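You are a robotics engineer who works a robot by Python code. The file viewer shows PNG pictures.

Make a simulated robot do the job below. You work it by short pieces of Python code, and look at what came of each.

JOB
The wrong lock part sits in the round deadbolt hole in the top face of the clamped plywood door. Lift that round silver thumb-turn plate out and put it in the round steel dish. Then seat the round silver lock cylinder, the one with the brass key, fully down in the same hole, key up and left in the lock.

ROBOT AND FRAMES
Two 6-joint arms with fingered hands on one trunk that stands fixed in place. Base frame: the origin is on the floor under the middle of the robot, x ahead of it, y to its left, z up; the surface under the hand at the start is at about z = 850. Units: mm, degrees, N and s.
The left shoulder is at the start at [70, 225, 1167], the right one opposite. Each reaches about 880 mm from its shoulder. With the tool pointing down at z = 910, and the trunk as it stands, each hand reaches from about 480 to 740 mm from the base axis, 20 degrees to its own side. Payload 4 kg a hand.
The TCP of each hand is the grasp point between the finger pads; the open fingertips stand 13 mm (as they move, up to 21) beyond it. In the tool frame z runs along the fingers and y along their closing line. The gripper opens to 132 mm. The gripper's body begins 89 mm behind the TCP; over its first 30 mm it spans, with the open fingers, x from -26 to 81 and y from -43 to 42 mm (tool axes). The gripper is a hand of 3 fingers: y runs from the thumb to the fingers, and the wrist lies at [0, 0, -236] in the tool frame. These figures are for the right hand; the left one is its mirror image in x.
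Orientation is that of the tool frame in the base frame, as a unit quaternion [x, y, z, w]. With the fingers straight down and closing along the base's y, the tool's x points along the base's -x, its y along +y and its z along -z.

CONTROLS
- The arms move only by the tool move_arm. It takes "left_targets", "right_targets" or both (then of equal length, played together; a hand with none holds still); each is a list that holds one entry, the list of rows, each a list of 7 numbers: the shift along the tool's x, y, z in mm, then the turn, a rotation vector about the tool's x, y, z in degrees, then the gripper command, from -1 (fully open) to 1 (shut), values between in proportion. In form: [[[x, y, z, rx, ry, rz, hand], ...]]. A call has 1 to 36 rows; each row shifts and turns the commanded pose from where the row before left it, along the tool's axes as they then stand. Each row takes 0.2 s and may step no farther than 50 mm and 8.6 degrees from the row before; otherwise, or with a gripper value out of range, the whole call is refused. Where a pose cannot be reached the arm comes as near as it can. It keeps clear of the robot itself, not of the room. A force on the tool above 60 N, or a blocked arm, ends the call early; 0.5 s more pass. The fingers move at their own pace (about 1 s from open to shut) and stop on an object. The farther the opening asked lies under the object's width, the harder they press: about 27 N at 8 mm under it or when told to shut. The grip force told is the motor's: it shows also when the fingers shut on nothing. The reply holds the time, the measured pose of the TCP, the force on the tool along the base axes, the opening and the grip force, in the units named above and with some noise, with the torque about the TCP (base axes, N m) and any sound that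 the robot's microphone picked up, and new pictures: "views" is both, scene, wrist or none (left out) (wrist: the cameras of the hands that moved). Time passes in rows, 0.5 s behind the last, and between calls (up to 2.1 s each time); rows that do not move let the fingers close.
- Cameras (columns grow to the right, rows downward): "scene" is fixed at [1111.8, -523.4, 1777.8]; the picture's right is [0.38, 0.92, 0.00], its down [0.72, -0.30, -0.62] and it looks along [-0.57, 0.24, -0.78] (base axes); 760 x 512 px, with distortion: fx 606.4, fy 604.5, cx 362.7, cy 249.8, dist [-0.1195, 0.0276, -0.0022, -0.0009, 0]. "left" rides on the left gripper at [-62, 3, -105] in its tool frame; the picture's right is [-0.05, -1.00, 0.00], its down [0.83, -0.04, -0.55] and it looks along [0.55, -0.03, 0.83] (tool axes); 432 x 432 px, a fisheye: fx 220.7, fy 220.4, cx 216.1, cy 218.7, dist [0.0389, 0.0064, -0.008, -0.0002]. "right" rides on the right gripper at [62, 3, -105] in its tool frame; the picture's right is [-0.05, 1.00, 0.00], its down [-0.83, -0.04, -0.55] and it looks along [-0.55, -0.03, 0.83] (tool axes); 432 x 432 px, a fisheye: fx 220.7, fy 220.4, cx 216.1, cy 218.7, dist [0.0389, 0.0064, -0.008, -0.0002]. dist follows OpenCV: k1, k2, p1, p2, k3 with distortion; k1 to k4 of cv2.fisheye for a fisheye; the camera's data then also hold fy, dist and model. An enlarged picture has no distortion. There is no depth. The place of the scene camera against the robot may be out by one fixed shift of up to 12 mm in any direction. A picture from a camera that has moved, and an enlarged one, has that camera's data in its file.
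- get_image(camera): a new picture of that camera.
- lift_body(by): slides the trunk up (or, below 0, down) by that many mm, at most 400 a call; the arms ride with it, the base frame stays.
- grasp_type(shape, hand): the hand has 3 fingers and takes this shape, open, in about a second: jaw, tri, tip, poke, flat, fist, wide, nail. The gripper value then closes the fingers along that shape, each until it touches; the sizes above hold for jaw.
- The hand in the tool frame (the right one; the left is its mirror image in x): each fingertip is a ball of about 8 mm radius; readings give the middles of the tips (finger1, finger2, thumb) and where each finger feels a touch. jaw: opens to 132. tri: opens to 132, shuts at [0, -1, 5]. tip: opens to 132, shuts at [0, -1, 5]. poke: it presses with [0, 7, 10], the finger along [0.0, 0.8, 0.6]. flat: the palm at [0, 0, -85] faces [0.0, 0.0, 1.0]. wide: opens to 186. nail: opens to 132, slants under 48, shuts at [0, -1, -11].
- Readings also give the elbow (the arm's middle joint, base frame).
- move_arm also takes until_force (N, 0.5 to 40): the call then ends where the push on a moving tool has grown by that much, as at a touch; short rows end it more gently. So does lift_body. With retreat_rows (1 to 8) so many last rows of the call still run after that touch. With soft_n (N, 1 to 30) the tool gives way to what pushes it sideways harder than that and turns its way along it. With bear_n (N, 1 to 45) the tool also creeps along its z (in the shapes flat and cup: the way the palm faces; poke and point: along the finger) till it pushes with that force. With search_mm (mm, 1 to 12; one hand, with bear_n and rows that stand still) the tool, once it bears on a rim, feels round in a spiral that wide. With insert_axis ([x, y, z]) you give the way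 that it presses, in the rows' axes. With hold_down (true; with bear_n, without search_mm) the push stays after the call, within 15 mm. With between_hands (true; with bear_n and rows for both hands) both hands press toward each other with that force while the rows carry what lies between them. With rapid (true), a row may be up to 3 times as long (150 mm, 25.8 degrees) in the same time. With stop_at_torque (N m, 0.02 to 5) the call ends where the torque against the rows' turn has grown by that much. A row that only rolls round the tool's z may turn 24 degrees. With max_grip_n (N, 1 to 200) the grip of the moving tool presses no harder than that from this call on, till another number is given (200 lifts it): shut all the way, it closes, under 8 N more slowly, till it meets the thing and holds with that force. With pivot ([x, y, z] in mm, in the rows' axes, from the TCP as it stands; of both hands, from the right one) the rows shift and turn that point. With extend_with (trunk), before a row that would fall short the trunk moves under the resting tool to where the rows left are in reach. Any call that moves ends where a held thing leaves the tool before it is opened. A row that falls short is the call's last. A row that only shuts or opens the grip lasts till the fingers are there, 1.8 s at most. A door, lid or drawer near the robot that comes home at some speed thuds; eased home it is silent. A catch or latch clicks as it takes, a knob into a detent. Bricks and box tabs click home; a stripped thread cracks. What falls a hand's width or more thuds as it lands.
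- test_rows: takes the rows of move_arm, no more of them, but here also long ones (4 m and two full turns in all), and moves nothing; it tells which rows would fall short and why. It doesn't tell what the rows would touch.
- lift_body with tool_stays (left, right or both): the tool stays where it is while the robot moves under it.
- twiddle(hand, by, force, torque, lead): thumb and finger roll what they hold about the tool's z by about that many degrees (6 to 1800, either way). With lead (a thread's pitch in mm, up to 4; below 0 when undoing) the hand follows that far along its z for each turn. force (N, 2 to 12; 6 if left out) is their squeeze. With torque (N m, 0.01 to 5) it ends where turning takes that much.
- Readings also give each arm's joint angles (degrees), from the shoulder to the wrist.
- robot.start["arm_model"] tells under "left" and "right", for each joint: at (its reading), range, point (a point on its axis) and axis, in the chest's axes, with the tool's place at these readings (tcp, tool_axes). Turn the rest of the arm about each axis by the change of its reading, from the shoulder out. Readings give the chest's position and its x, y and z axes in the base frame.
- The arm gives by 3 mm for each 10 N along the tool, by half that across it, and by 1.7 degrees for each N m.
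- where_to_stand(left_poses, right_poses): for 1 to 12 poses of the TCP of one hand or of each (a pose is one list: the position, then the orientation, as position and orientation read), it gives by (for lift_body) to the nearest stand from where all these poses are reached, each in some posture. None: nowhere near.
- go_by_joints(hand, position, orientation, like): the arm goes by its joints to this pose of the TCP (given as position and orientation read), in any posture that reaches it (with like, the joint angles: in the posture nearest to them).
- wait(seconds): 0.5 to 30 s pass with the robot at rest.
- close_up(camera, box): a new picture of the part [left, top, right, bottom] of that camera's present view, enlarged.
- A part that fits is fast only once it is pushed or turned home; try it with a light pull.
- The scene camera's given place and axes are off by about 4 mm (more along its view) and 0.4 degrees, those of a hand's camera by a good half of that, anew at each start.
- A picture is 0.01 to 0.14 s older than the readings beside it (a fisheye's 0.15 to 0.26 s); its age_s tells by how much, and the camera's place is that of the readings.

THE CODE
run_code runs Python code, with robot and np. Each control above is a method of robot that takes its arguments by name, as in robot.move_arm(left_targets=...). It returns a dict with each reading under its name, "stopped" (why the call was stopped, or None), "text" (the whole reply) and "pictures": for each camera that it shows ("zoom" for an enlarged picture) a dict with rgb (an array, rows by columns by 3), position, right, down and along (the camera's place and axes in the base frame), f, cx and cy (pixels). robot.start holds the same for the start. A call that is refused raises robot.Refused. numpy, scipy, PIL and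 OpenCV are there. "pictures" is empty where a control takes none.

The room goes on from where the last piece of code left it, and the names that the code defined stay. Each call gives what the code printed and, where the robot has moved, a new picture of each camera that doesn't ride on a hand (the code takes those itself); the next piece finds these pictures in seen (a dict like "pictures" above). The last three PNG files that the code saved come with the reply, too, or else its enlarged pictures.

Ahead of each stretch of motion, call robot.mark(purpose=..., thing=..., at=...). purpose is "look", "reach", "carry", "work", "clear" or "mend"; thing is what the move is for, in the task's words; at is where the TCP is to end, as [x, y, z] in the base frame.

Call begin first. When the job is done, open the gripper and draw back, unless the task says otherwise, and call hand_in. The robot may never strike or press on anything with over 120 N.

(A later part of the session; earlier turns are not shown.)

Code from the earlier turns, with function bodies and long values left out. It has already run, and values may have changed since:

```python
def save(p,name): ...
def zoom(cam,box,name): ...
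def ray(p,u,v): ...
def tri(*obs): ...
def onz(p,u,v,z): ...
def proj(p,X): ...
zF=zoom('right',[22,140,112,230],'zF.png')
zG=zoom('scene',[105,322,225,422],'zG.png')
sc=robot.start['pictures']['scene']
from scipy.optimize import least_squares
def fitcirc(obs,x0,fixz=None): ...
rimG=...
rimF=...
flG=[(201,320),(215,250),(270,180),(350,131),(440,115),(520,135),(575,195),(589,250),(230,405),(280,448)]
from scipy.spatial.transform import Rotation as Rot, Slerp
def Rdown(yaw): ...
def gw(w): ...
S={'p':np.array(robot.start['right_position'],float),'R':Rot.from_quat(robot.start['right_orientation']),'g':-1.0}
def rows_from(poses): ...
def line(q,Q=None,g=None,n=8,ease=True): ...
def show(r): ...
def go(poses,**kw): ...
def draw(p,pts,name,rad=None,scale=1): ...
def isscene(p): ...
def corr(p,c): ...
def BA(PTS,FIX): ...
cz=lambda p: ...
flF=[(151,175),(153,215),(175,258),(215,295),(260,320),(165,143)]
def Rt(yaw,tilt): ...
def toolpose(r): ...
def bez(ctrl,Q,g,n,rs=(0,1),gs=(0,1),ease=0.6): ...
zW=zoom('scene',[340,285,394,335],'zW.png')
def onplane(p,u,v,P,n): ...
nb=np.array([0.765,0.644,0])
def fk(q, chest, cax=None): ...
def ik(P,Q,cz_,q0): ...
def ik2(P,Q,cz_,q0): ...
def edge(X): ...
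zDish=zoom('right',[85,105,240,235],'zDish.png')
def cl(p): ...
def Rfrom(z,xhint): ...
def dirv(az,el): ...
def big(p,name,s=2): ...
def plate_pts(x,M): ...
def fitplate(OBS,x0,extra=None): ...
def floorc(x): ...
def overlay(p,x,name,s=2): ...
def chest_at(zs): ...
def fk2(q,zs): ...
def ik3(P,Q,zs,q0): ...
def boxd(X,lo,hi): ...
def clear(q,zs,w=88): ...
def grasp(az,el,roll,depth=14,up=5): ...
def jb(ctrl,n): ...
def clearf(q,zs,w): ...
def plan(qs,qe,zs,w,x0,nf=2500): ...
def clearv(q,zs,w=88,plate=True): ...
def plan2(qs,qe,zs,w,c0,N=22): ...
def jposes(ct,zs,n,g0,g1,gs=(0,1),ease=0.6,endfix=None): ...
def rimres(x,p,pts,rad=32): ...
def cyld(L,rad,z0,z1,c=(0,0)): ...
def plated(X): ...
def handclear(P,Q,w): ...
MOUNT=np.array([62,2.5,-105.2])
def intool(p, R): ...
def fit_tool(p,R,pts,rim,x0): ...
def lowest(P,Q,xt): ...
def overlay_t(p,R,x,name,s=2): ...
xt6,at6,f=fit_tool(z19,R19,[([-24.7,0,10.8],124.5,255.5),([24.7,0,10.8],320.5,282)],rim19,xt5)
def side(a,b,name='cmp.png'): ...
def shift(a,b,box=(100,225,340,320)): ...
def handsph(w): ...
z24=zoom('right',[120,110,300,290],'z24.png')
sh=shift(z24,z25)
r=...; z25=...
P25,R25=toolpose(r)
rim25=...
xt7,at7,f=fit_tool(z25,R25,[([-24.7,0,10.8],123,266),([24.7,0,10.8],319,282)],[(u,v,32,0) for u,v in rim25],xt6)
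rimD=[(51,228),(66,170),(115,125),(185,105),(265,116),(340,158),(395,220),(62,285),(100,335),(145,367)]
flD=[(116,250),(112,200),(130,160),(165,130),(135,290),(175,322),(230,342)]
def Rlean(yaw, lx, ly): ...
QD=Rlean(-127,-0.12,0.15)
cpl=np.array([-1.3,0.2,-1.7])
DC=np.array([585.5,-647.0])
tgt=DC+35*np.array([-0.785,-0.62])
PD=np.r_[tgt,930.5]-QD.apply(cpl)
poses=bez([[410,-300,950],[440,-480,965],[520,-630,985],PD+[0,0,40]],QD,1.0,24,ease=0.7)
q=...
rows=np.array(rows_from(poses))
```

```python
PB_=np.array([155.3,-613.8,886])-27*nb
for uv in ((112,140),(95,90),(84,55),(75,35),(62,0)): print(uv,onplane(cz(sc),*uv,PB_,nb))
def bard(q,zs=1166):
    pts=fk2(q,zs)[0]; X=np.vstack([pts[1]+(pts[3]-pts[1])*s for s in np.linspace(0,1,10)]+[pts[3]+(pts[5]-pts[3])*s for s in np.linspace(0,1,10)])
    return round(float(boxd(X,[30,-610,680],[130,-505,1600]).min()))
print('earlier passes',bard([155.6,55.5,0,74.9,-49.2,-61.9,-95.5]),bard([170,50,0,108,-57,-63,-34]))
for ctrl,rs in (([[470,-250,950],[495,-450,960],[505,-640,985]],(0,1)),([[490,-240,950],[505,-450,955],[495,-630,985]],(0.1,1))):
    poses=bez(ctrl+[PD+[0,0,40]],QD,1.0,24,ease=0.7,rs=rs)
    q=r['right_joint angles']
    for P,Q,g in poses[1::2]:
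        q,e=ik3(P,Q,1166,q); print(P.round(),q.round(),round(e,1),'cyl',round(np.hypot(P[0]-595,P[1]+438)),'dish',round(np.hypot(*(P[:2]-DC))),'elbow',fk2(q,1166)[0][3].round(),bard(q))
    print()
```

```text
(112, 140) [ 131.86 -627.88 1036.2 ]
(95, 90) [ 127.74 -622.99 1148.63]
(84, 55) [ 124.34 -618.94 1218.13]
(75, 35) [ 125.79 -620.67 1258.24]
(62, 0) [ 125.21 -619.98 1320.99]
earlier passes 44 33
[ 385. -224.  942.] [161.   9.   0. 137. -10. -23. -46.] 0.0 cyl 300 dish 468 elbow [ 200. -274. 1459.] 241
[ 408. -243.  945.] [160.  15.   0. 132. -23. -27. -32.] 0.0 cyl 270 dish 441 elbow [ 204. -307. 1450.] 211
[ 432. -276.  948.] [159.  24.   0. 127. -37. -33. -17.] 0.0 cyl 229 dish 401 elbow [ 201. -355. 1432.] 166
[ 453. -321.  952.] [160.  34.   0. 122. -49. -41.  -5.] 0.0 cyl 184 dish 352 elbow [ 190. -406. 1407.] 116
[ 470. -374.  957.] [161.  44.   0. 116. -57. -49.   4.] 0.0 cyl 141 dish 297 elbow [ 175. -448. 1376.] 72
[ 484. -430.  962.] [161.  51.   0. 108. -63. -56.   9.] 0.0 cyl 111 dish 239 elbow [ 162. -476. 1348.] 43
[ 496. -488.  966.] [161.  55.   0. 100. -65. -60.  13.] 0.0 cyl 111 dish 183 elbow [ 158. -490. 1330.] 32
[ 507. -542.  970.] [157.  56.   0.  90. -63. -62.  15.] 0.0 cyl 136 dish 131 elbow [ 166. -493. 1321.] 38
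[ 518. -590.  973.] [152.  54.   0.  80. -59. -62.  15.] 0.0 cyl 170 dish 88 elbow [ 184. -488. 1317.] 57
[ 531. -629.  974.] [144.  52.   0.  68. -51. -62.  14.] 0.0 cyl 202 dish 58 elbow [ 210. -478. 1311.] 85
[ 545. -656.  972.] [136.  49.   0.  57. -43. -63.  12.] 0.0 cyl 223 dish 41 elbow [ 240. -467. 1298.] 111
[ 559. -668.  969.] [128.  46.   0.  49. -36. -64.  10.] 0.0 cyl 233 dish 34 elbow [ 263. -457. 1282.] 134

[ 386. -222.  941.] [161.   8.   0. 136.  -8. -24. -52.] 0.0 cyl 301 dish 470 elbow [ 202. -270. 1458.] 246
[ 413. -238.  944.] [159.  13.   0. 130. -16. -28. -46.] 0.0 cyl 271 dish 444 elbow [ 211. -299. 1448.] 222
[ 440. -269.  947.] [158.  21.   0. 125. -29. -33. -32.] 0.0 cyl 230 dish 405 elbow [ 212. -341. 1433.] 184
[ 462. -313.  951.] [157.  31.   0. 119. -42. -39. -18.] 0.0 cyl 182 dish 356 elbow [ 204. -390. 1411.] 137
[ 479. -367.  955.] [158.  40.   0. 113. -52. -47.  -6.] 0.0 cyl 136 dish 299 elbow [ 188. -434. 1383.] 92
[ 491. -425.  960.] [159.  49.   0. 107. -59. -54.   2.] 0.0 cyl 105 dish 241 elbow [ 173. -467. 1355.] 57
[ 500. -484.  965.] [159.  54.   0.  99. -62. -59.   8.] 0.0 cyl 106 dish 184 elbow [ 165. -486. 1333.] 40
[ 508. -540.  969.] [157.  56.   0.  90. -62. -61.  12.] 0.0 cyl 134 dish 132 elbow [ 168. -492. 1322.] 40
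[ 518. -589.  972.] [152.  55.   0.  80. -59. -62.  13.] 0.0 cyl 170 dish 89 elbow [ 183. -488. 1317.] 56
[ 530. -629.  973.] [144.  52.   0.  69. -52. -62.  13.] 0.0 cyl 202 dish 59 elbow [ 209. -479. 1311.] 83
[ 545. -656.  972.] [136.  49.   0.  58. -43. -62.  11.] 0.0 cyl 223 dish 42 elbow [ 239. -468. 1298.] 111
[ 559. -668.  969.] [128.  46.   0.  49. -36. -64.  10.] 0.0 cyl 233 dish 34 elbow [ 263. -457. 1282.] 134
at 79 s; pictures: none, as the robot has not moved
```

```python
poses=bez([[485,-245,950],[503,-450,958],[500,-635,985],PD+[0,0,40]],QD,1.0,24,ease=0.7,rs=(0.05,1))
t=robot.test_rows(right_targets=[rows_from(poses)])['text']; print(t)
if t.startswith('every'):
    robot.mark(purpose='carry',thing='thumb-turn plate',at=[float(x) for x in PD.round()])
    r=go(poses); print(S['p'],r['right_elbow'])
    p26=robot.get_image(camera='right')['pictures']['right']; big(p26,'r26.png')
    z26=zoom('right',[120,110,300,290],'z26.png'); print(shift(z25,z26))
    zs26=zoom('scene',[85,290,225,422],'zs26.png')
```

```text
every row is in reach
right fingertips at the last pose, as now bent (base frame): [[595.0, -683.0, 970.0], [580.0, -701.0, 973.0], [527.0, -647.0, 961.0]]
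stopped None | t 84.2
  right_position [557.1, -667.3, 970.0]
  right_orientation [0.89, 0.447, -0.023, 0.09]
  right_contact_force [-0.2, -0.6, -1.5]
  right_wrist_torque [-0.01, 0.01, 0.03]
  right_width 58.4
  right_finger_force 8.8
  right_fingertips [[12.5, 38.2, 4.3], [-11.6, 38.3, 4.6], [0.2, -37.6, 4.6]]
  right_joint angles [128.4, 46.1, 0.0, 48.3, -36.2, -64.6, 9.7]
  * right_touch [[9.8, 32.0, 5.1], [-9.0, 33.0, 4.1], [-0.1, -31.9, -0.9]]
  * right joints allow a turn about the tool's z of [160.0, -180.0]
[ 558.73 -667.88  968.65] [261.8, -455.0, 1282.3]
z26.png {'position': array([ 593.8, -603.4, 1065.5]), 'right': array([ 0.77, -0.63,  0.15]), 'down': array([-0.56, -0.53,  0.64]), 'along': array([-0.32, -0.57, -0.75]), 'f': 464.7, 'cx': 232.2, 'cy': 265.1, 'age_s': 0.185} (432, 432, 3)
[(1, 3, 0.2), (27, -19, 0.22)]
zs26.png {'position': array([1111.8, -523.4, 1777.8]), 'right': array([0.38, 0.92, 0.  ]), 'down': array([ 0.72, -0.3 , -0.62]), 'along': array([-0.57,  0.24, -0.78]), 'f': 2232.7, 'cx': 1164.6, 'cy': -149.9, 'age_s': 0.115} (511, 760, 3)
at 84 s; pictures: scene, r26.png, z26.png, zs26.png
```

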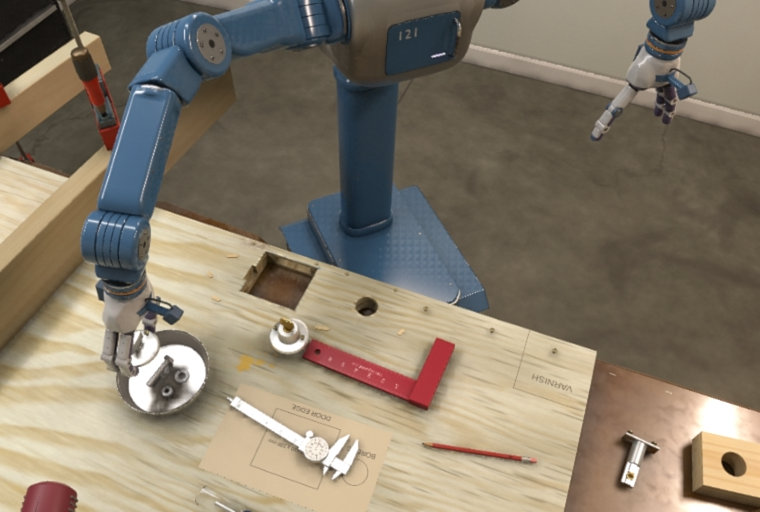

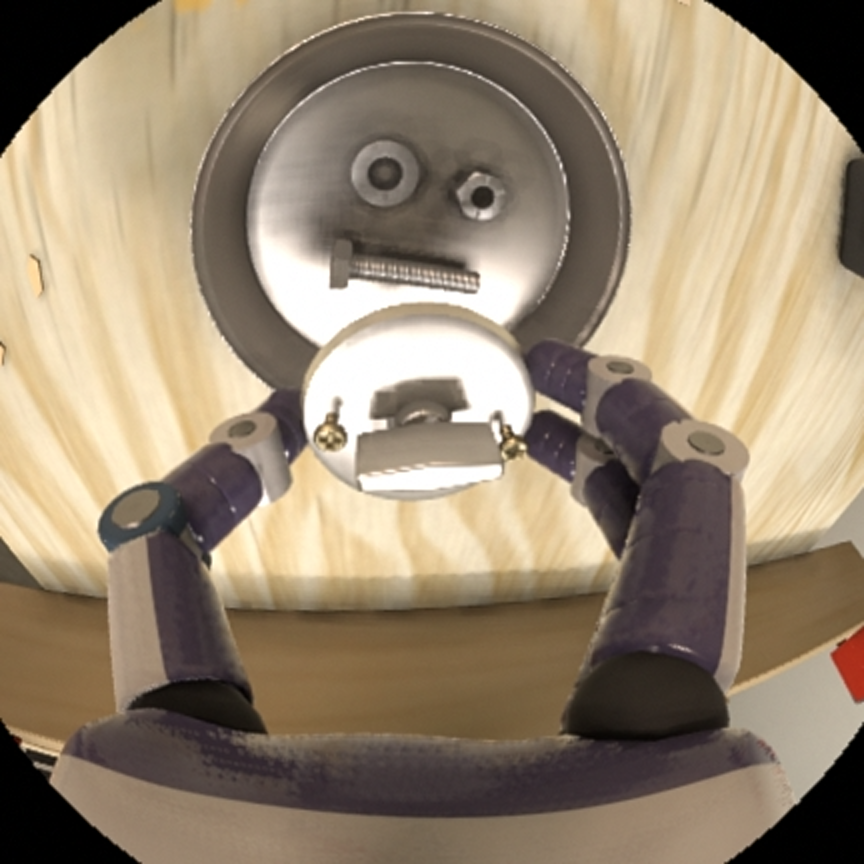

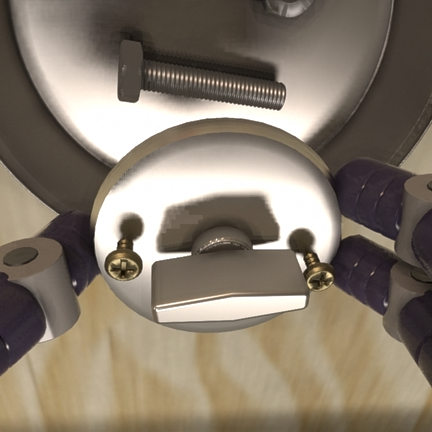

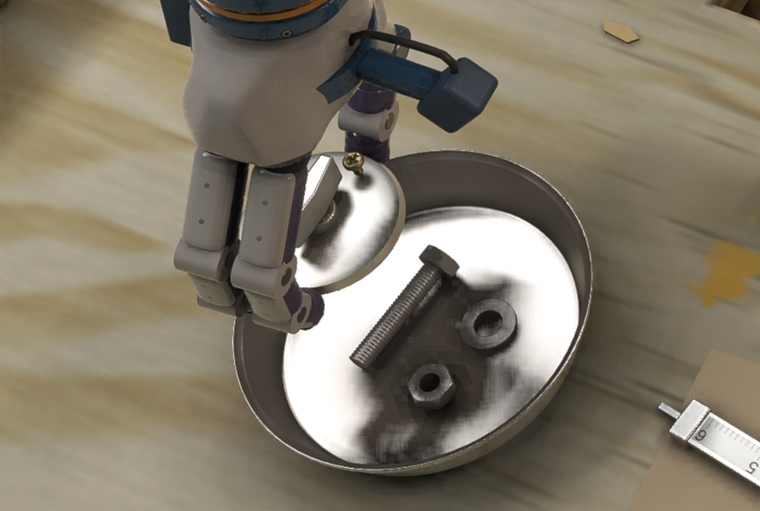

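```python
rim26=[(u/2,v/2) for u,v in ((192,225),(215,130),(290,45),(410,12),(530,45),(605,120),(630,220),(615,300),(215,320),(260,380))]
P26,R26=toolpose(r); Pc=p26['position']-R26.apply(MOUNT); print('TCP',P26,Pc,S['p'])
print('rim',fitcirc([(cz(p26),rim26)],[585,-647,926,74],fixz=926.4))
for n,uv,z in (('washer',(192.5,86.5),901.5),('nut',(241,98.5),907.5),('bolt end',(239,141),905),('bolt head',(170,132),908)): print(n,onz(cz(p26),*uv,z))
print(tri((cz(p26),192.5,86.5),(cz(zG),470,268),(cz(zDish),303,257)),tri((cz(p26),241,98.5),(cz(zG),393,345),(cz(zDish),259,308)))
```

```text
TCP [ 557.1 -667.3  970. ] [ 558.79 -669.99  969.29] [ 558.73 -667.88  968.65]
rim (array([ 586.67, -650.33,  926.4 ,   74.8 ]), array([-0.4,  0.3,  1.3,  0. , -0.8, -0.5, -0.4,  1.1, -0.7,  0.1,  0. ]))
washer [ 593.77 -625.88  901.5 ]
nut [ 614.32 -653.82  907.5 ]
bolt end [ 593.23 -680.7   905.  ]
bolt head [ 560.07 -638.54  908.  ]
(array([ 593.39, -623.6 ,  901.69]), [2.27, 0.63, 1.85]) (array([ 614.11, -651.62,  908.04]), [1.95, 0.46, 1.54])
at 84 s; pictures: none, as the robot has not moved
```

```python
Ptop=S['p'].copy()
poses=[(Ptop-[0,0,d],QD,1.0) for d in (5,10,15,20,25,29,32,35,37,39,41,43,45,47)]
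r=go(poses,until_force=2.5)
p27=robot.get_image(camera='right')['pictures']['right']; big(p27,'r27.png')
zs27=zoom('scene',[85,290,225,422],'zs27.png')
```

```text
stopped None | t 87.5
  right_position [557.9, -668.9, 924.1]
  right_orientation [0.89, 0.445, -0.02, 0.093]
  right_contact_force [-0.2, -1.7, 0.8]
  right_wrist_torque [0.03, -0.04, -0.02]
  right_width 51.9
  right_finger_force 8.8
  right_fingertips [[12.0, 33.9, 4.0], [-11.6, 34.2, 4.7], [0.8, -32.5, 3.7]]
  right_joint angles [123.5, 46.6, 0.0, 49.5, -34.1, -58.8, 10.0]
  * right_touch [[9.9, 28.2, 3.5], [-10.3, 29.2, 2.6], [0.1, -32.5, -16.0]]
  * right joints allow a turn about the tool's z of [160.0, -180.0]
zs27.png {'position': array([1111.8, -523.4, 1777.8]), 'right': array([0.38, 0.92, 0.  ]), 'down': array([ 0.72, -0.3 , -0.62]), 'along': array([-0.57,  0.24, -0.78]), 'f': 2232.7, 'cx': 1164.6, 'cy': -149.9, 'age_s': 0.117} (511, 760, 3)
at 87 s; pictures: scene, r27.png, zs27.png
```

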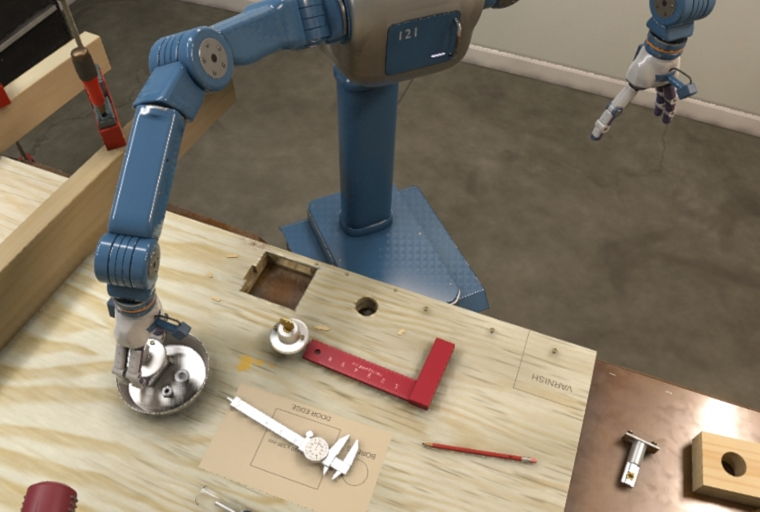

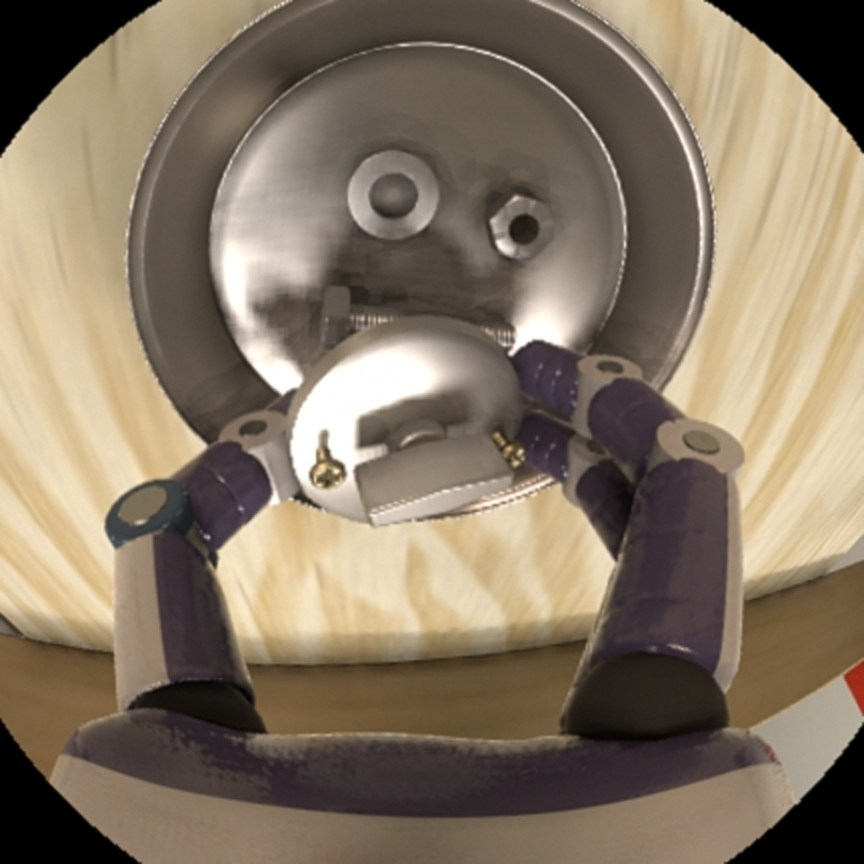

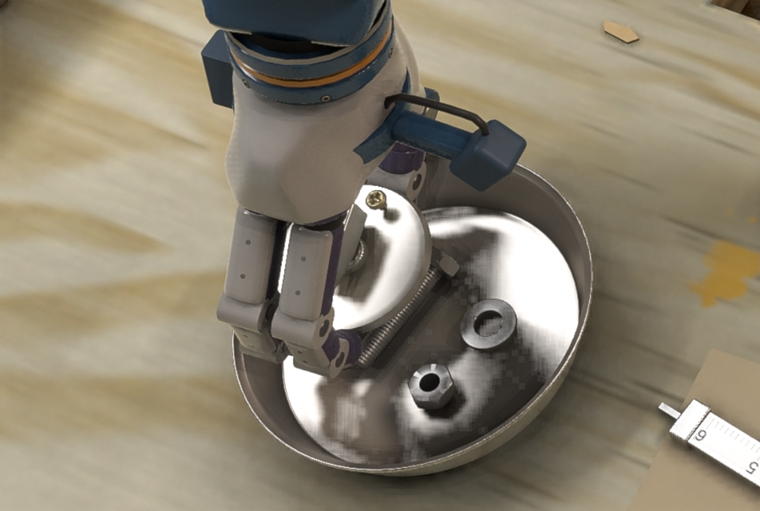

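```python
Pb=S['p'].copy(); xin=dirv(40,0)
robot.mark(purpose='clear',thing='thumb-turn plate',at=[562,-665,975])
poses=[(Pb+[0,0,dz]+s*xin,QD,gw(w)) for dz,s,w in ((0,0,56),(0.5,0,61),(2,1,66),(5,2,72),(10,3,78),(17,4,83),(28,4,86),(42,4,86),(54,4,86))]
r=go(poses)
p28=robot.get_image(camera='right')['pictures']['right']; big(p28,'r28.png')
zs28=zoom('scene',[85,290,225,422],'zs28.png')
```

```text
stopped None | t 90.9
  right_position [560.3, -666.4, 976.8]
  right_orientation [0.89, 0.445, -0.02, 0.093]
  right_contact_force [0.3, 0.3, 0.0]
  right_wrist_torque [-0.03, 0.0, 0.03]
  right_width 86.8
  right_finger_force 0.0
  right_fingertips [[11.9, 50.8, 4.3], [-11.8, 50.0, 5.1], [0.6, -52.2, 4.0]]
  right_joint angles [129.4, 45.9, 0.0, 48.7, -36.5, -65.0, 10.2]
  * right joints allow a turn about the tool's z of [160.0, -180.0]
zs28.png {'position': array([1111.8, -523.4, 1777.8]), 'right': array([0.38, 0.92, 0.  ]), 'down': array([ 0.72, -0.3 , -0.62]), 'along': array([-0.57,  0.24, -0.78]), 'f': 2232.7, 'cx': 1164.6, 'cy': -149.9, 'age_s': 0.135} (511, 760, 3)
at 91 s; pictures: scene, r28.png, zs28.png
```

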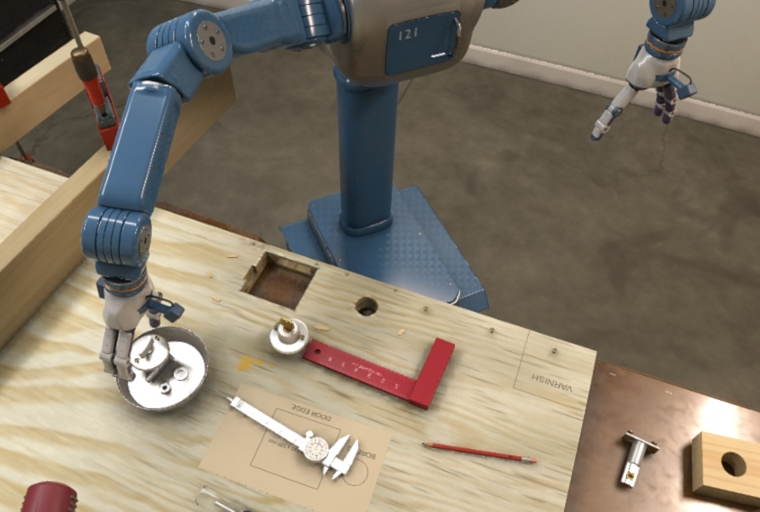

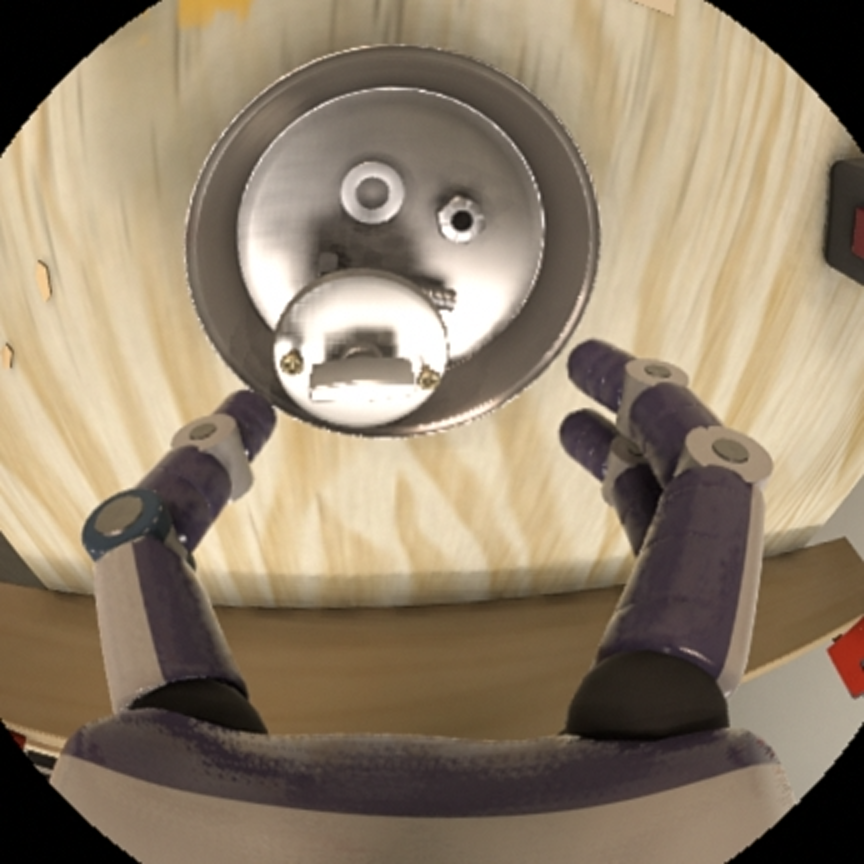

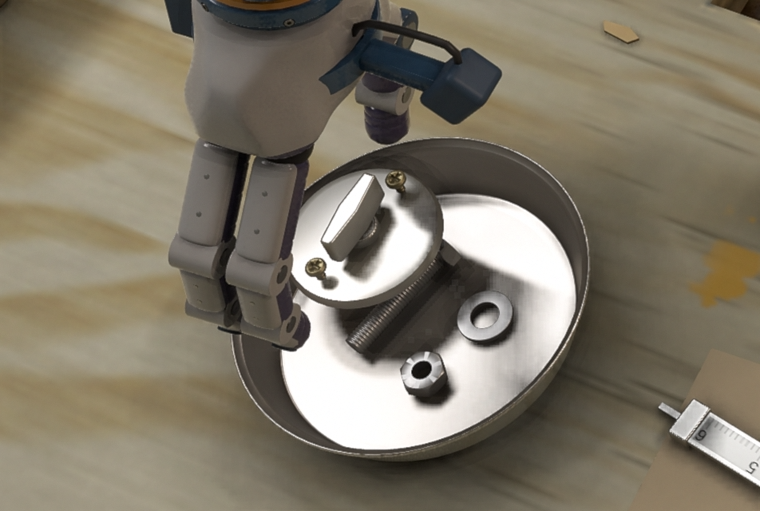

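```python
holeW=[(262,216),(275,175),(315,137),(378,122),(440,137),(480,175),(493,218),(478,264),(437,302),(378,315),(318,302),(277,264)]
print('hole',fitcirc([(cz(zW),holeW)],[574,-289,886,20],fixz=885.8))
print('dish now',fitcirc([(cz(p28),[(u/2,v/2) for u,v in ((186,245),(210,150),(280,75),(390,44),(500,72),(575,140),(600,230),(580,320),(500,410),(400,436),(215,345))])],[585,-647,926,74],fixz=926.4)[0])
QC=Rdown(-135); PC=np.array([595.3,-437.7,932.5])
S['p']=S['p']+[0,0,0.5]
poses=bez([[570,-630,1005],[595,-470,1010],PC+[0,0,55]],QC,gw(58),11)
t=robot.test_rows(right_targets=[rows_from(poses+[(PC,QC,0.),(PC+[0,0,30],QC,0.),(np.array([574.3,-289.2,950]),QC,0.),(np.array([574.3,-289.2,905]),QC,0.)])])['text']; print(t)
if t.startswith('every'):
    robot.mark(purpose='reach',thing='lock cylinder',at=[595,-438,932])
    r=go(poses); print(S['p'])
    p29=robot.get_image(camera='right')['pictures']['right']; big(p29,'r29.png')
    uv=proj(cz(p29),[595.3,-437.7,925])[0]; z29=zoom('right',[int(uv[0]-65),int(uv[1]-65),int(uv[0]+65),int(uv[1]+65)],'z29.png'); big(z29,'z29.png')
    uv=proj(cz(p29),[574.3,-289.2,886])[0]; print(uv); zh29=zoom('right',[max(0,int(uv[0]-30)),int(uv[1]-30),int(uv[0]+30),int(uv[1]+30)],'zh29.png')
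```

```text
hole (array([ 574.53, -289.18,  885.8 ,   20.1 ]), array([ 0.1, -0.1,  0. , -0. ,  0.1, -0. ,  0.1, -0.2,  0.1, -0.1,  0.1,
       -0.1,  0. ]))
dish now [ 579.77 -650.79  926.4    75.09]
every row is in reach
right fingertips at the last pose, as now bent (base frame): [[617.0, -317.0, 901.0], [600.0, -334.0, 901.0], [536.0, -253.0, 902.0]]
stopped None | t 93.6
  right_position [592.7, -439.0, 988.9]
  right_orientation [0.923, 0.384, -0.003, 0.001]
  right_contact_force [-0.5, 0.0, -0.1]
  right_wrist_torque [-0.02, -0.04, -0.03]
  right_width 57.1
  right_finger_force 0.2
  right_fingertips [[12.4, 35.5, 4.4], [-12.3, 37.1, 5.4], [0.1, -38.2, 3.1]]
  right_joint angles [138.2, 29.0, 0.0, 73.7, -24.1, -61.8, 36.1]
  * right joints allow a turn about the tool's z of [130.0, -200.0]
[ 595.3 -437.7  987.5]
z29.png {'position': array([ 640.5, -398.3, 1093. ]), 'right': array([ 0.67, -0.74,  0.  ]), 'down': array([-0.61, -0.56,  0.56]), 'along': array([-0.41, -0.38, -0.83]), 'f': 647.4, 'cx': 251.2, 'cy': 400.4, 'age_s': 0.189} (432, 432, 3)
[77.42 77.01]
zh29.png {'position': array([ 640.5, -398.3, 1093. ]), 'right': array([ 0.67, -0.74,  0.  ]), 'down': array([-0.61, -0.56,  0.56]), 'along': array([-0.41, -0.38, -0.83]), 'f': 665.0, 'cx': 816.6, 'cy': 828.1, 'age_s': 0.189} (432, 432, 3)
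at 94 s; pictures: scene, r29.png, z29.png, zh29.png
```

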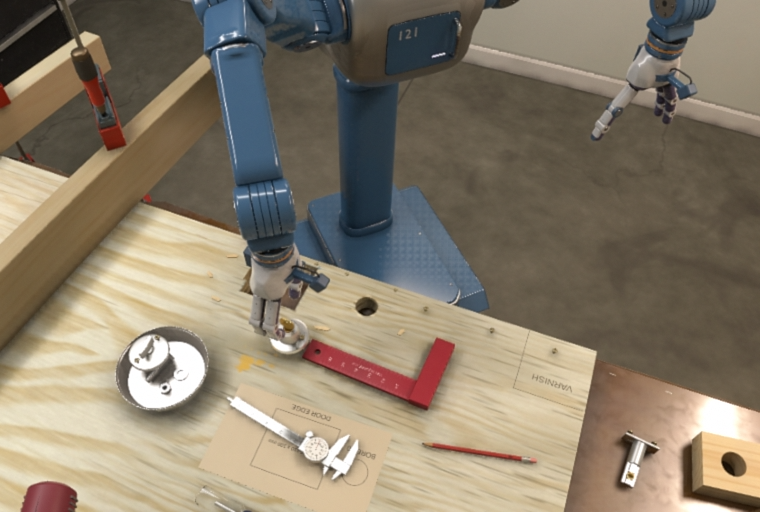

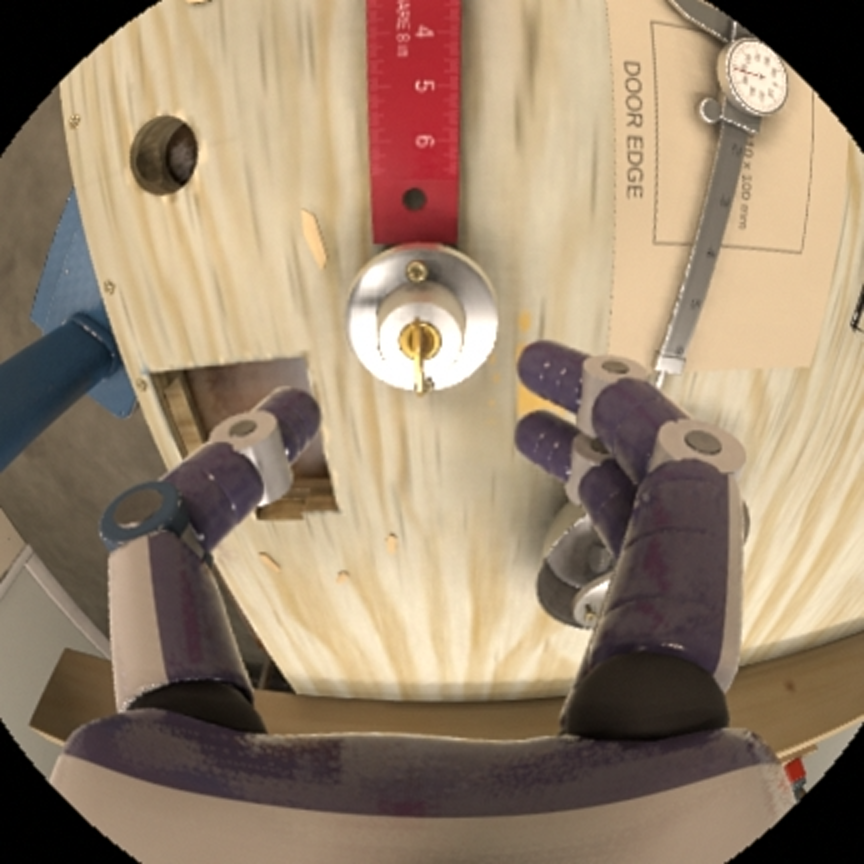

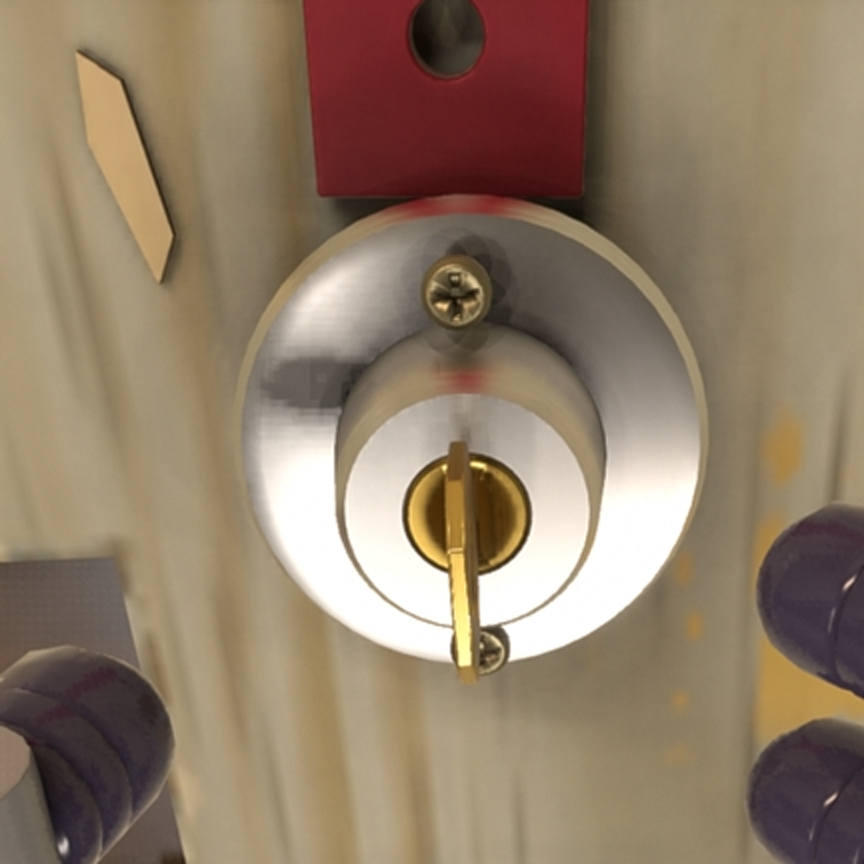

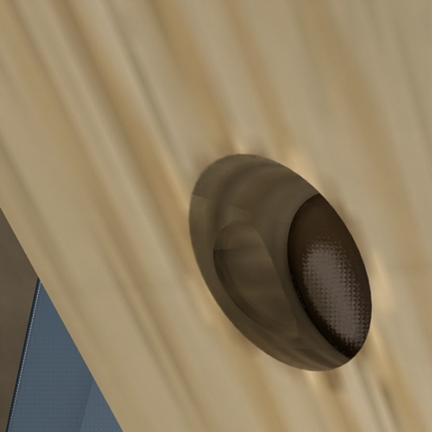

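```python
P29,R29=toolpose(r); MOUNT=np.array([62,0.4,-105.2])
def inworld(p,P,R):
    q=dict(p); q['position']=P+R.apply(MOUNT); return cz(q)
Pn=np.array([594.0,-438.4,988.0])   # between the command and the reading
print('TCP by camera',p29['position']-R29.apply([62,2.2,-105.4]),P29)
fl=[(u/2,v/2) for u,v in ((244,430),(262,335),(330,255),(460,212),(590,250),(670,325),(700,430),(680,535),(600,628),(400,652),(310,600),(262,525))]
bo=[(u/2,v/2) for u,v in ((344,510),(375,425),(465,394),(560,432),(590,510),(555,592),(420,616),(368,578))]
ho=[(190,215),(203,172),(243,154),(290,172),(335,212),(365,270),(370,315),(355,357),(320,371),(270,352),(225,310),(198,260)]
q=inworld(z29,Pn,R29)
print('flange',fitcirc([(q,fl)],[595,-437,916.6,32],fixz=916.6)[0],'boss',fitcirc([(q,bo)],[595,-437,938,15.5],fixz=937.9)[0])
print('screws',onz(q,228,148.5,927),onz(q,242,326,927))
print('hole',fitcirc([(inworld(zh29,Pn,R29),ho)],[574,-289,886,20],fixz=885.8))
print('tips px',proj(q,Pn+R29.apply(r['right_fingertips']))*2)
```

```text
TCP by camera [ 594.73 -441.16  987.99] [ 592.7 -439.   988.9]
flange [ 594.68 -436.79  916.6    32.03] boss [ 594.96 -436.26  937.9    15.5 ]
screws [ 611.78 -419.49  927.  ] [ 577.59 -454.48  927.  ]
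hole (array([ 573.95, -289.41,  885.8 ,   19.6 ]), array([ 0.1,  0.3,  0.3, -0.3, -0.1, -0.1, -0.1,  0.4,  0.4, -0.4, -0.3,
       -0.1,  0. ]))
tips px [[844.6  578.15]
 [835.64 795.45]
 [ 76.35 738.5 ]]
at 94 s; pictures: none, as the robot has not moved
```

```python
PCg=np.array([595.4,-435.4,932.3])
poses=[(np.r_[PCg[:2],z],QC,gw(w)) for z,w in ((978,55),(963,51),(949,48),(939,47),(934,47),(932.3,47))]
r=go(poses)
z30=zoom('right',[130,120,290,280],'z30.png'); big(z30,'z30.png')
```

```text
stopped None | t 95.0
  right_position [593.8, -435.4, 933.5]
  right_orientation [0.924, 0.381, -0.001, 0.0]
  right_contact_force [0.0, 0.0, -0.3]
  right_wrist_torque [-0.04, 0.02, -0.02]
  right_width 46.7
  right_finger_force 0.0
  right_fingertips [[12.0, 31.3, 4.7], [-12.6, 31.5, 5.4], [-0.4, -33.0, 4.2]]
  right_joint angles [132.6, 29.1, 0.0, 75.0, -23.2, -55.2, 36.3]
  * right joints allow a turn about the tool's z of [130.0, -200.0]
z30.png {'position': array([ 639.7, -395.9, 1038.2]), 'right': array([ 0.67, -0.74, -0.  ]), 'down': array([-0.62, -0.56,  0.56]), 'along': array([-0.41, -0.37, -0.83]), 'f': 536.8, 'cx': 233.7, 'cy': 270.0, 'age_s': 0.173} (432, 432, 3)
at 95 s; pictures: scene, z30.png
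```

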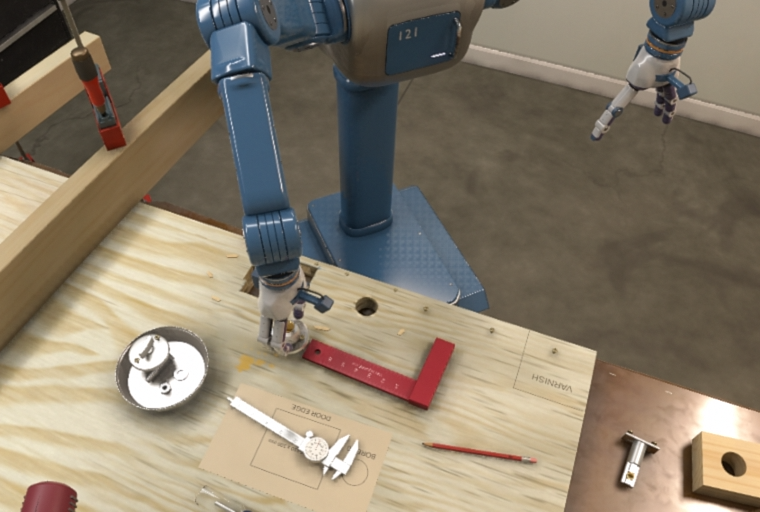

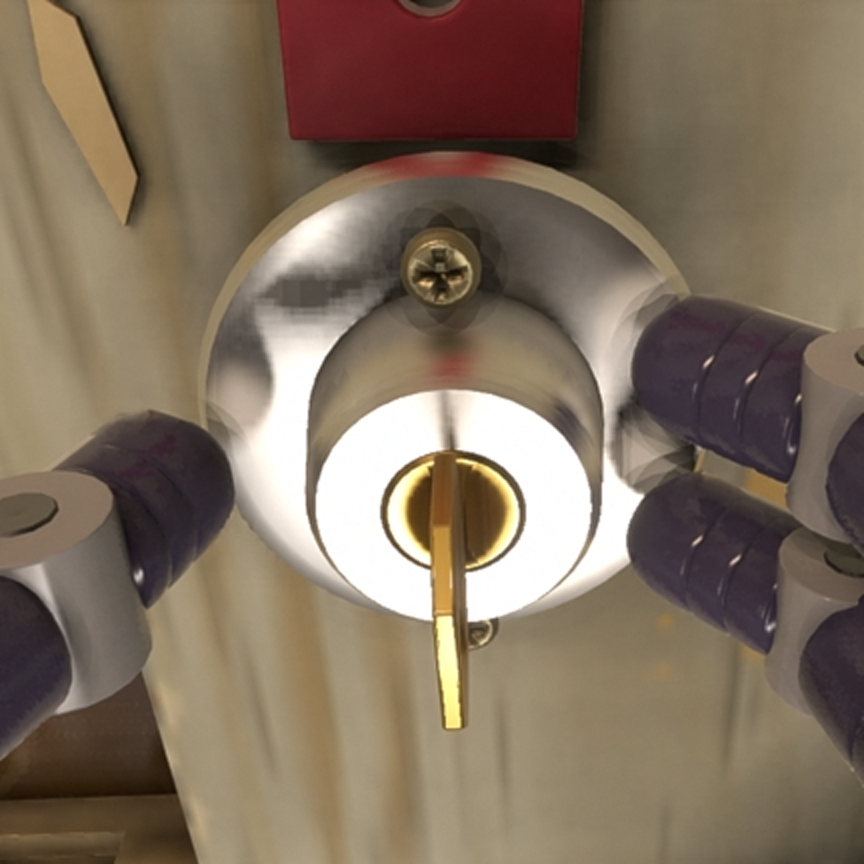

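```python
P30,R30=toolpose(r)
def fit_cyl(z,R,fl,bo,sc_):
    q=intool(z,R)
    def res(x):
        a=np.array([x[3],x[4],-1.0]); a/=np.linalg.norm(a); out=[]
        for pts,rad,h in ((fl,32,0),(bo,15.5,21.3)):
            for u,v in pts: out.append(np.linalg.norm(onplane(q,u/2,v/2,x[:3]+h*a,a)-x[:3]-h*a)-rad)
        return out
    s=least_squares(res,[0,0,16,0,0]); return s.x,np.round(s.fun,1)
fl30=[(207,400),(222,320),(285,232),(370,187),(450,177),(540,195),(620,243),(660,285),(255,535),(330,597),(560,602)]
bo30=[(316,505),(340,437),(400,398),(455,390),(520,405),(575,452),(592,515),(565,580),(510,613),(395,608),(340,565)]
xc,f=fit_cyl(z30,R30,fl30,bo30,None); print(xc,f)
if abs(xc[0])<3 and abs(xc[1]-1.2)<3:
    r=go([(PCg,QC,gw(38)),(PCg,QC,1.0),(PCg,QC,1.0),(PCg,QC,1.0)],max_grip_n=15)
    z31=zoom('right',[130,120,290,280],'z31.png'); big(z31,'z31.png')
```

```text
[-2.72  1.33 19.18  0.02  0.02] [-0.2  0.   0.4  0.4  0.1 -0.2 -0.5 -0.3 -0.1  0.2 -0.   0.2  0.3  0.
 -0.2 -0.2 -0.1  0.2  0.6  0.1 -0.4 -0.4]
stopped None | t 97.2
  right_position [594.3, -435.1, 933.0]
  right_orientation [0.924, 0.381, -0.001, 0.0]
  right_contact_force [-0.2, 0.0, 0.9]
  right_wrist_torque [0.01, 0.0, -0.01]
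  right_width 20.4
  right_finger_force 15.0
  right_fingertips [[12.6, 17.2, 5.2], [-12.4, 17.8, 5.7], [0.5, -18.4, 3.7]]
  right_joint angles [132.5, 29.0, 0.0, 74.9, -23.1, -55.1, 36.3]
  * left_mean force [0.04, -0.26, -0.21]
  * right_mean force [0.1, -0.22, -0.11]
  * right_touch [[11.8, 12.5, 4.8], [-11.7, 14.1, 6.2], [0.0, -12.0, 3.5]]
  * right joints allow a turn about the tool's z of [130.0, -200.0]
z31.png {'position': array([ 640.2, -395.6, 1037.7]), 'right': array([ 0.67, -0.74, -0.  ]), 'down': array([-0.62, -0.56,  0.56]), 'along': array([-0.41, -0.37, -0.83]), 'f': 536.8, 'cx': 233.7, 'cy': 270.0, 'age_s': 0.175} (432, 432, 3)
at 97 s; pictures: scene, z31.png
```

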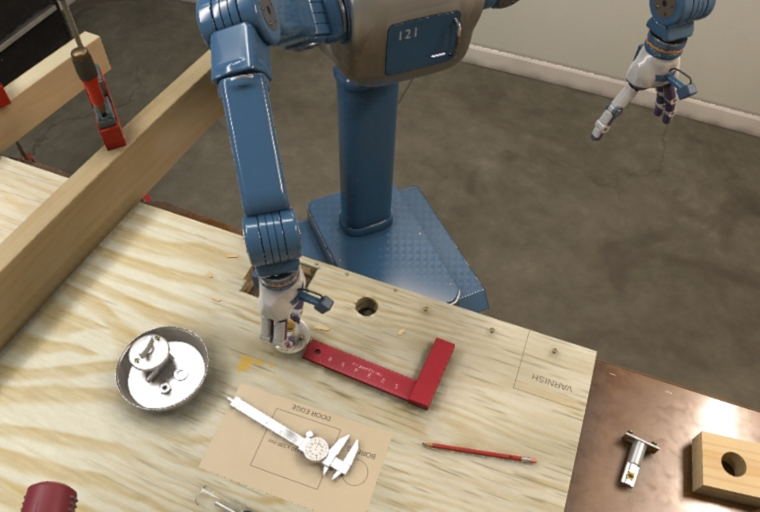

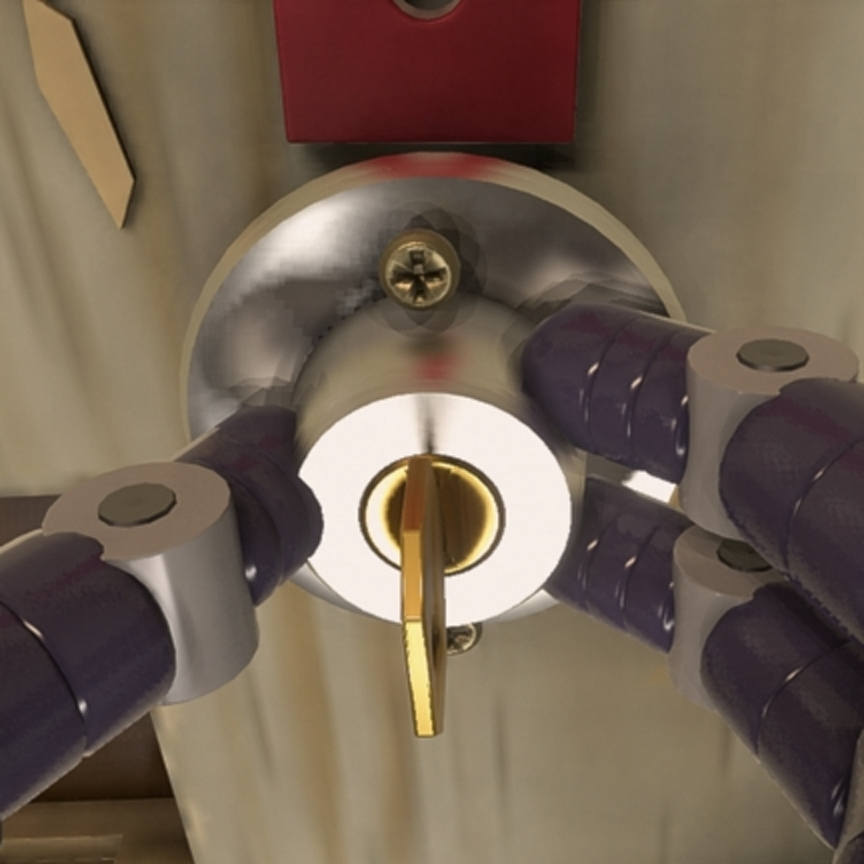

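```python
TT=[r['right_touch']]; PP=[r['right_position']]
for i in range(5):
    r=robot.wait(seconds=0.5); TT.append(r['right_touch']); PP.append(r['right_position'])
TT=np.array(TT,float); print(TT.mean(0),TT.std(0)); print(r['right_fingertips'],r['right_width'],r['right_finger_force']); print(np.mean(PP,0),np.std(PP,0))
z32=zoom('right',[130,120,290,280],'z32.png')
zs32=zoom('scene',[250,290,335,362],'zs32.png')
fl31=[(188,400),(205,315),(268,230),(350,187),(430,177),(520,192),(600,238),(650,290),(330,600)]
bo31=[(302,470),(325,435),(380,402),(435,394),(500,409),(555,455),(571,517),(545,583),(490,616),(375,611),(330,580)]
xc1,f=fit_cyl(z31,R30,fl31,bo31,None); print(xc1,f)
q=intool(z31,R30); print('tips px',proj(q,np.array(r['right_fingertips']))*2)
```

```text
[[ 12.25  12.9    4.78]
 [-11.85  13.08   4.85]
 [  0.13 -11.98   3.92]] [[0.41 0.34 0.11]
 [0.38 0.73 0.73]
 [0.18 0.4  0.31]]
[[12.6, 17.2, 5.2], [-12.2, 18.2, 5.2], [0.5, -18.4, 3.7]] 20.8 15.7
[ 594.3  -435.17  933.  ] [0.   0.05 0.  ]
z32.png {'position': array([ 640.2, -395.6, 1037.7]), 'right': array([ 0.67, -0.74, -0.  ]), 'down': array([-0.62, -0.56,  0.56]), 'along': array([-0.41, -0.37, -0.83]), 'f': 536.8, 'cx': 233.7, 'cy': 270.0, 'age_s': 0.159} (432, 432, 3)
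zs32.png {'position': array([1111.8, -523.4, 1777.8]), 'right': array([0.38, 0.92, 0.  ]), 'down': array([ 0.72, -0.3 , -0.62]), 'along': array([-0.57,  0.24, -0.78]), 'f': 4229.5, 'cx': 873.0, 'cy': -281.9, 'age_s': 0.123} (511, 760, 3)
[-2.04 -0.68 18.36 -0.    0.01] [-0.1 -0.   0.3  0.3 -0.  -0.1 -0.4 -0.1  0.   0.2  0.2 -0.  -0.1 -0.1
  0.   0.   0.5  0.1 -0.2 -0.3]
tips px [[585.51 359.87]
 [591.73 543.58]
 [282.24 474.84]]
at 100 s; pictures: scene, z32.png, zs32.png
```

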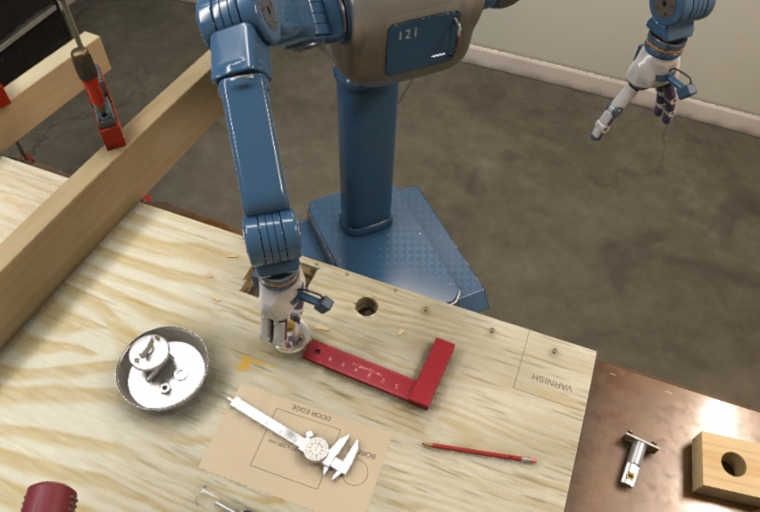

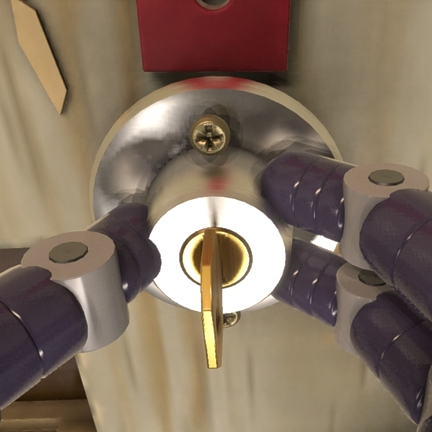

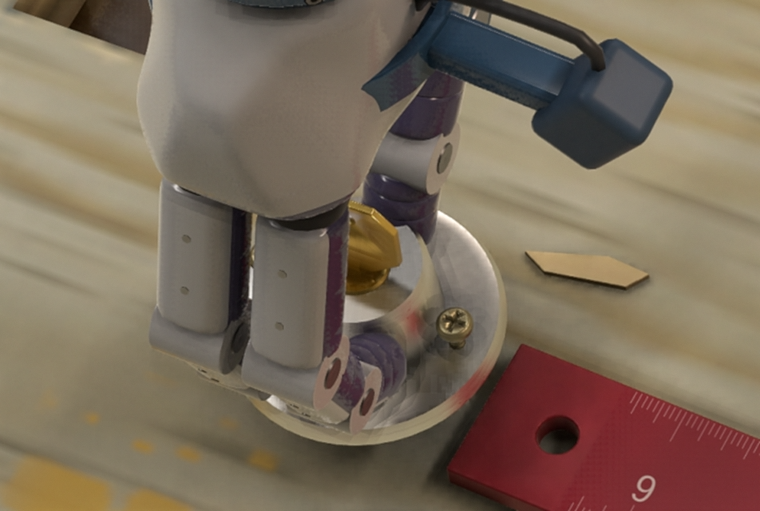

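```python
PH=np.array([575.8,-289.0,941.0])
robot.mark(purpose='carry',thing='lock cylinder',at=[576,-289,907])
poses=bez([PCg+[0,0,30],[588,-385,958],[577,-300,962],PH],QC,1.0,14,ease=0.7)
print(np.array([p for p,_,_ in poses]).round().tolist())
r=go(poses)
p33=robot.get_image(camera='right')['pictures']['right']; big(p33,'r33.png')
z33=zoom('right',[130,120,290,280],'z33.png'); big(z33,'z33.png')
zs33=zoom('scene',[330,262,410,330],'zs33.png')
```

```text
[[595.0, -435.0, 937.0], [595.0, -431.0, 944.0], [594.0, -423.0, 950.0], [592.0, -411.0, 954.0], [590.0, -397.0, 956.0], [588.0, -382.0, 957.0], [586.0, -366.0, 957.0], [584.0, -350.0, 957.0], [582.0, -335.0, 956.0], [580.0, -321.0, 954.0], [578.0, -308.0, 952.0], [577.0, -299.0, 949.0], [576.0, -292.0, 945.0], [576.0, -289.0, 941.0]]
stopped None | t 103.5
  right_position [573.6, -290.2, 941.6]
  right_orientation [0.924, 0.382, 0.0, -0.003]
  right_contact_force [-0.1, -0.8, -2.2]
  right_wrist_torque [0.0, -0.01, 0.01]
  right_width 20.8
  right_finger_force 15.0
  right_fingertips [[12.6, 17.2, 5.2], [-12.2, 18.2, 5.2], [0.5, -18.4, 3.7]]
  right_joint angles [139.0, 11.2, 0.0, 92.3, -11.3, -45.8, 45.4]
  * right_touch [[11.7, 13.7, 4.7], [-12.0, 12.8, 4.9], [-0.2, -12.2, 3.7]]
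  * right joints allow a turn about the tool's z of [120.0, -210.0]
z33.png {'position': array([ 621.2, -249.8, 1046.6]), 'right': array([ 0.67, -0.74, -0.01]), 'down': array([-0.62, -0.56,  0.55]), 'along': array([-0.41, -0.37, -0.83]), 'f': 536.8, 'cx': 233.7, 'cy': 270.0, 'age_s': 0.178} (432, 432, 3)
zs33.png {'position': array([1111.8, -523.4, 1777.8]), 'right': array([0.38, 0.92, 0.  ]), 'down': array([ 0.72, -0.3 , -0.62]), 'along': array([-0.57,  0.24, -0.78]), 'f': 4521.6, 'cx': 325.0, 'cy': -91.7, 'age_s': 0.142} (511, 760, 3)
at 104 s; pictures: scene, r33.png, z33.png, zs33.png
```

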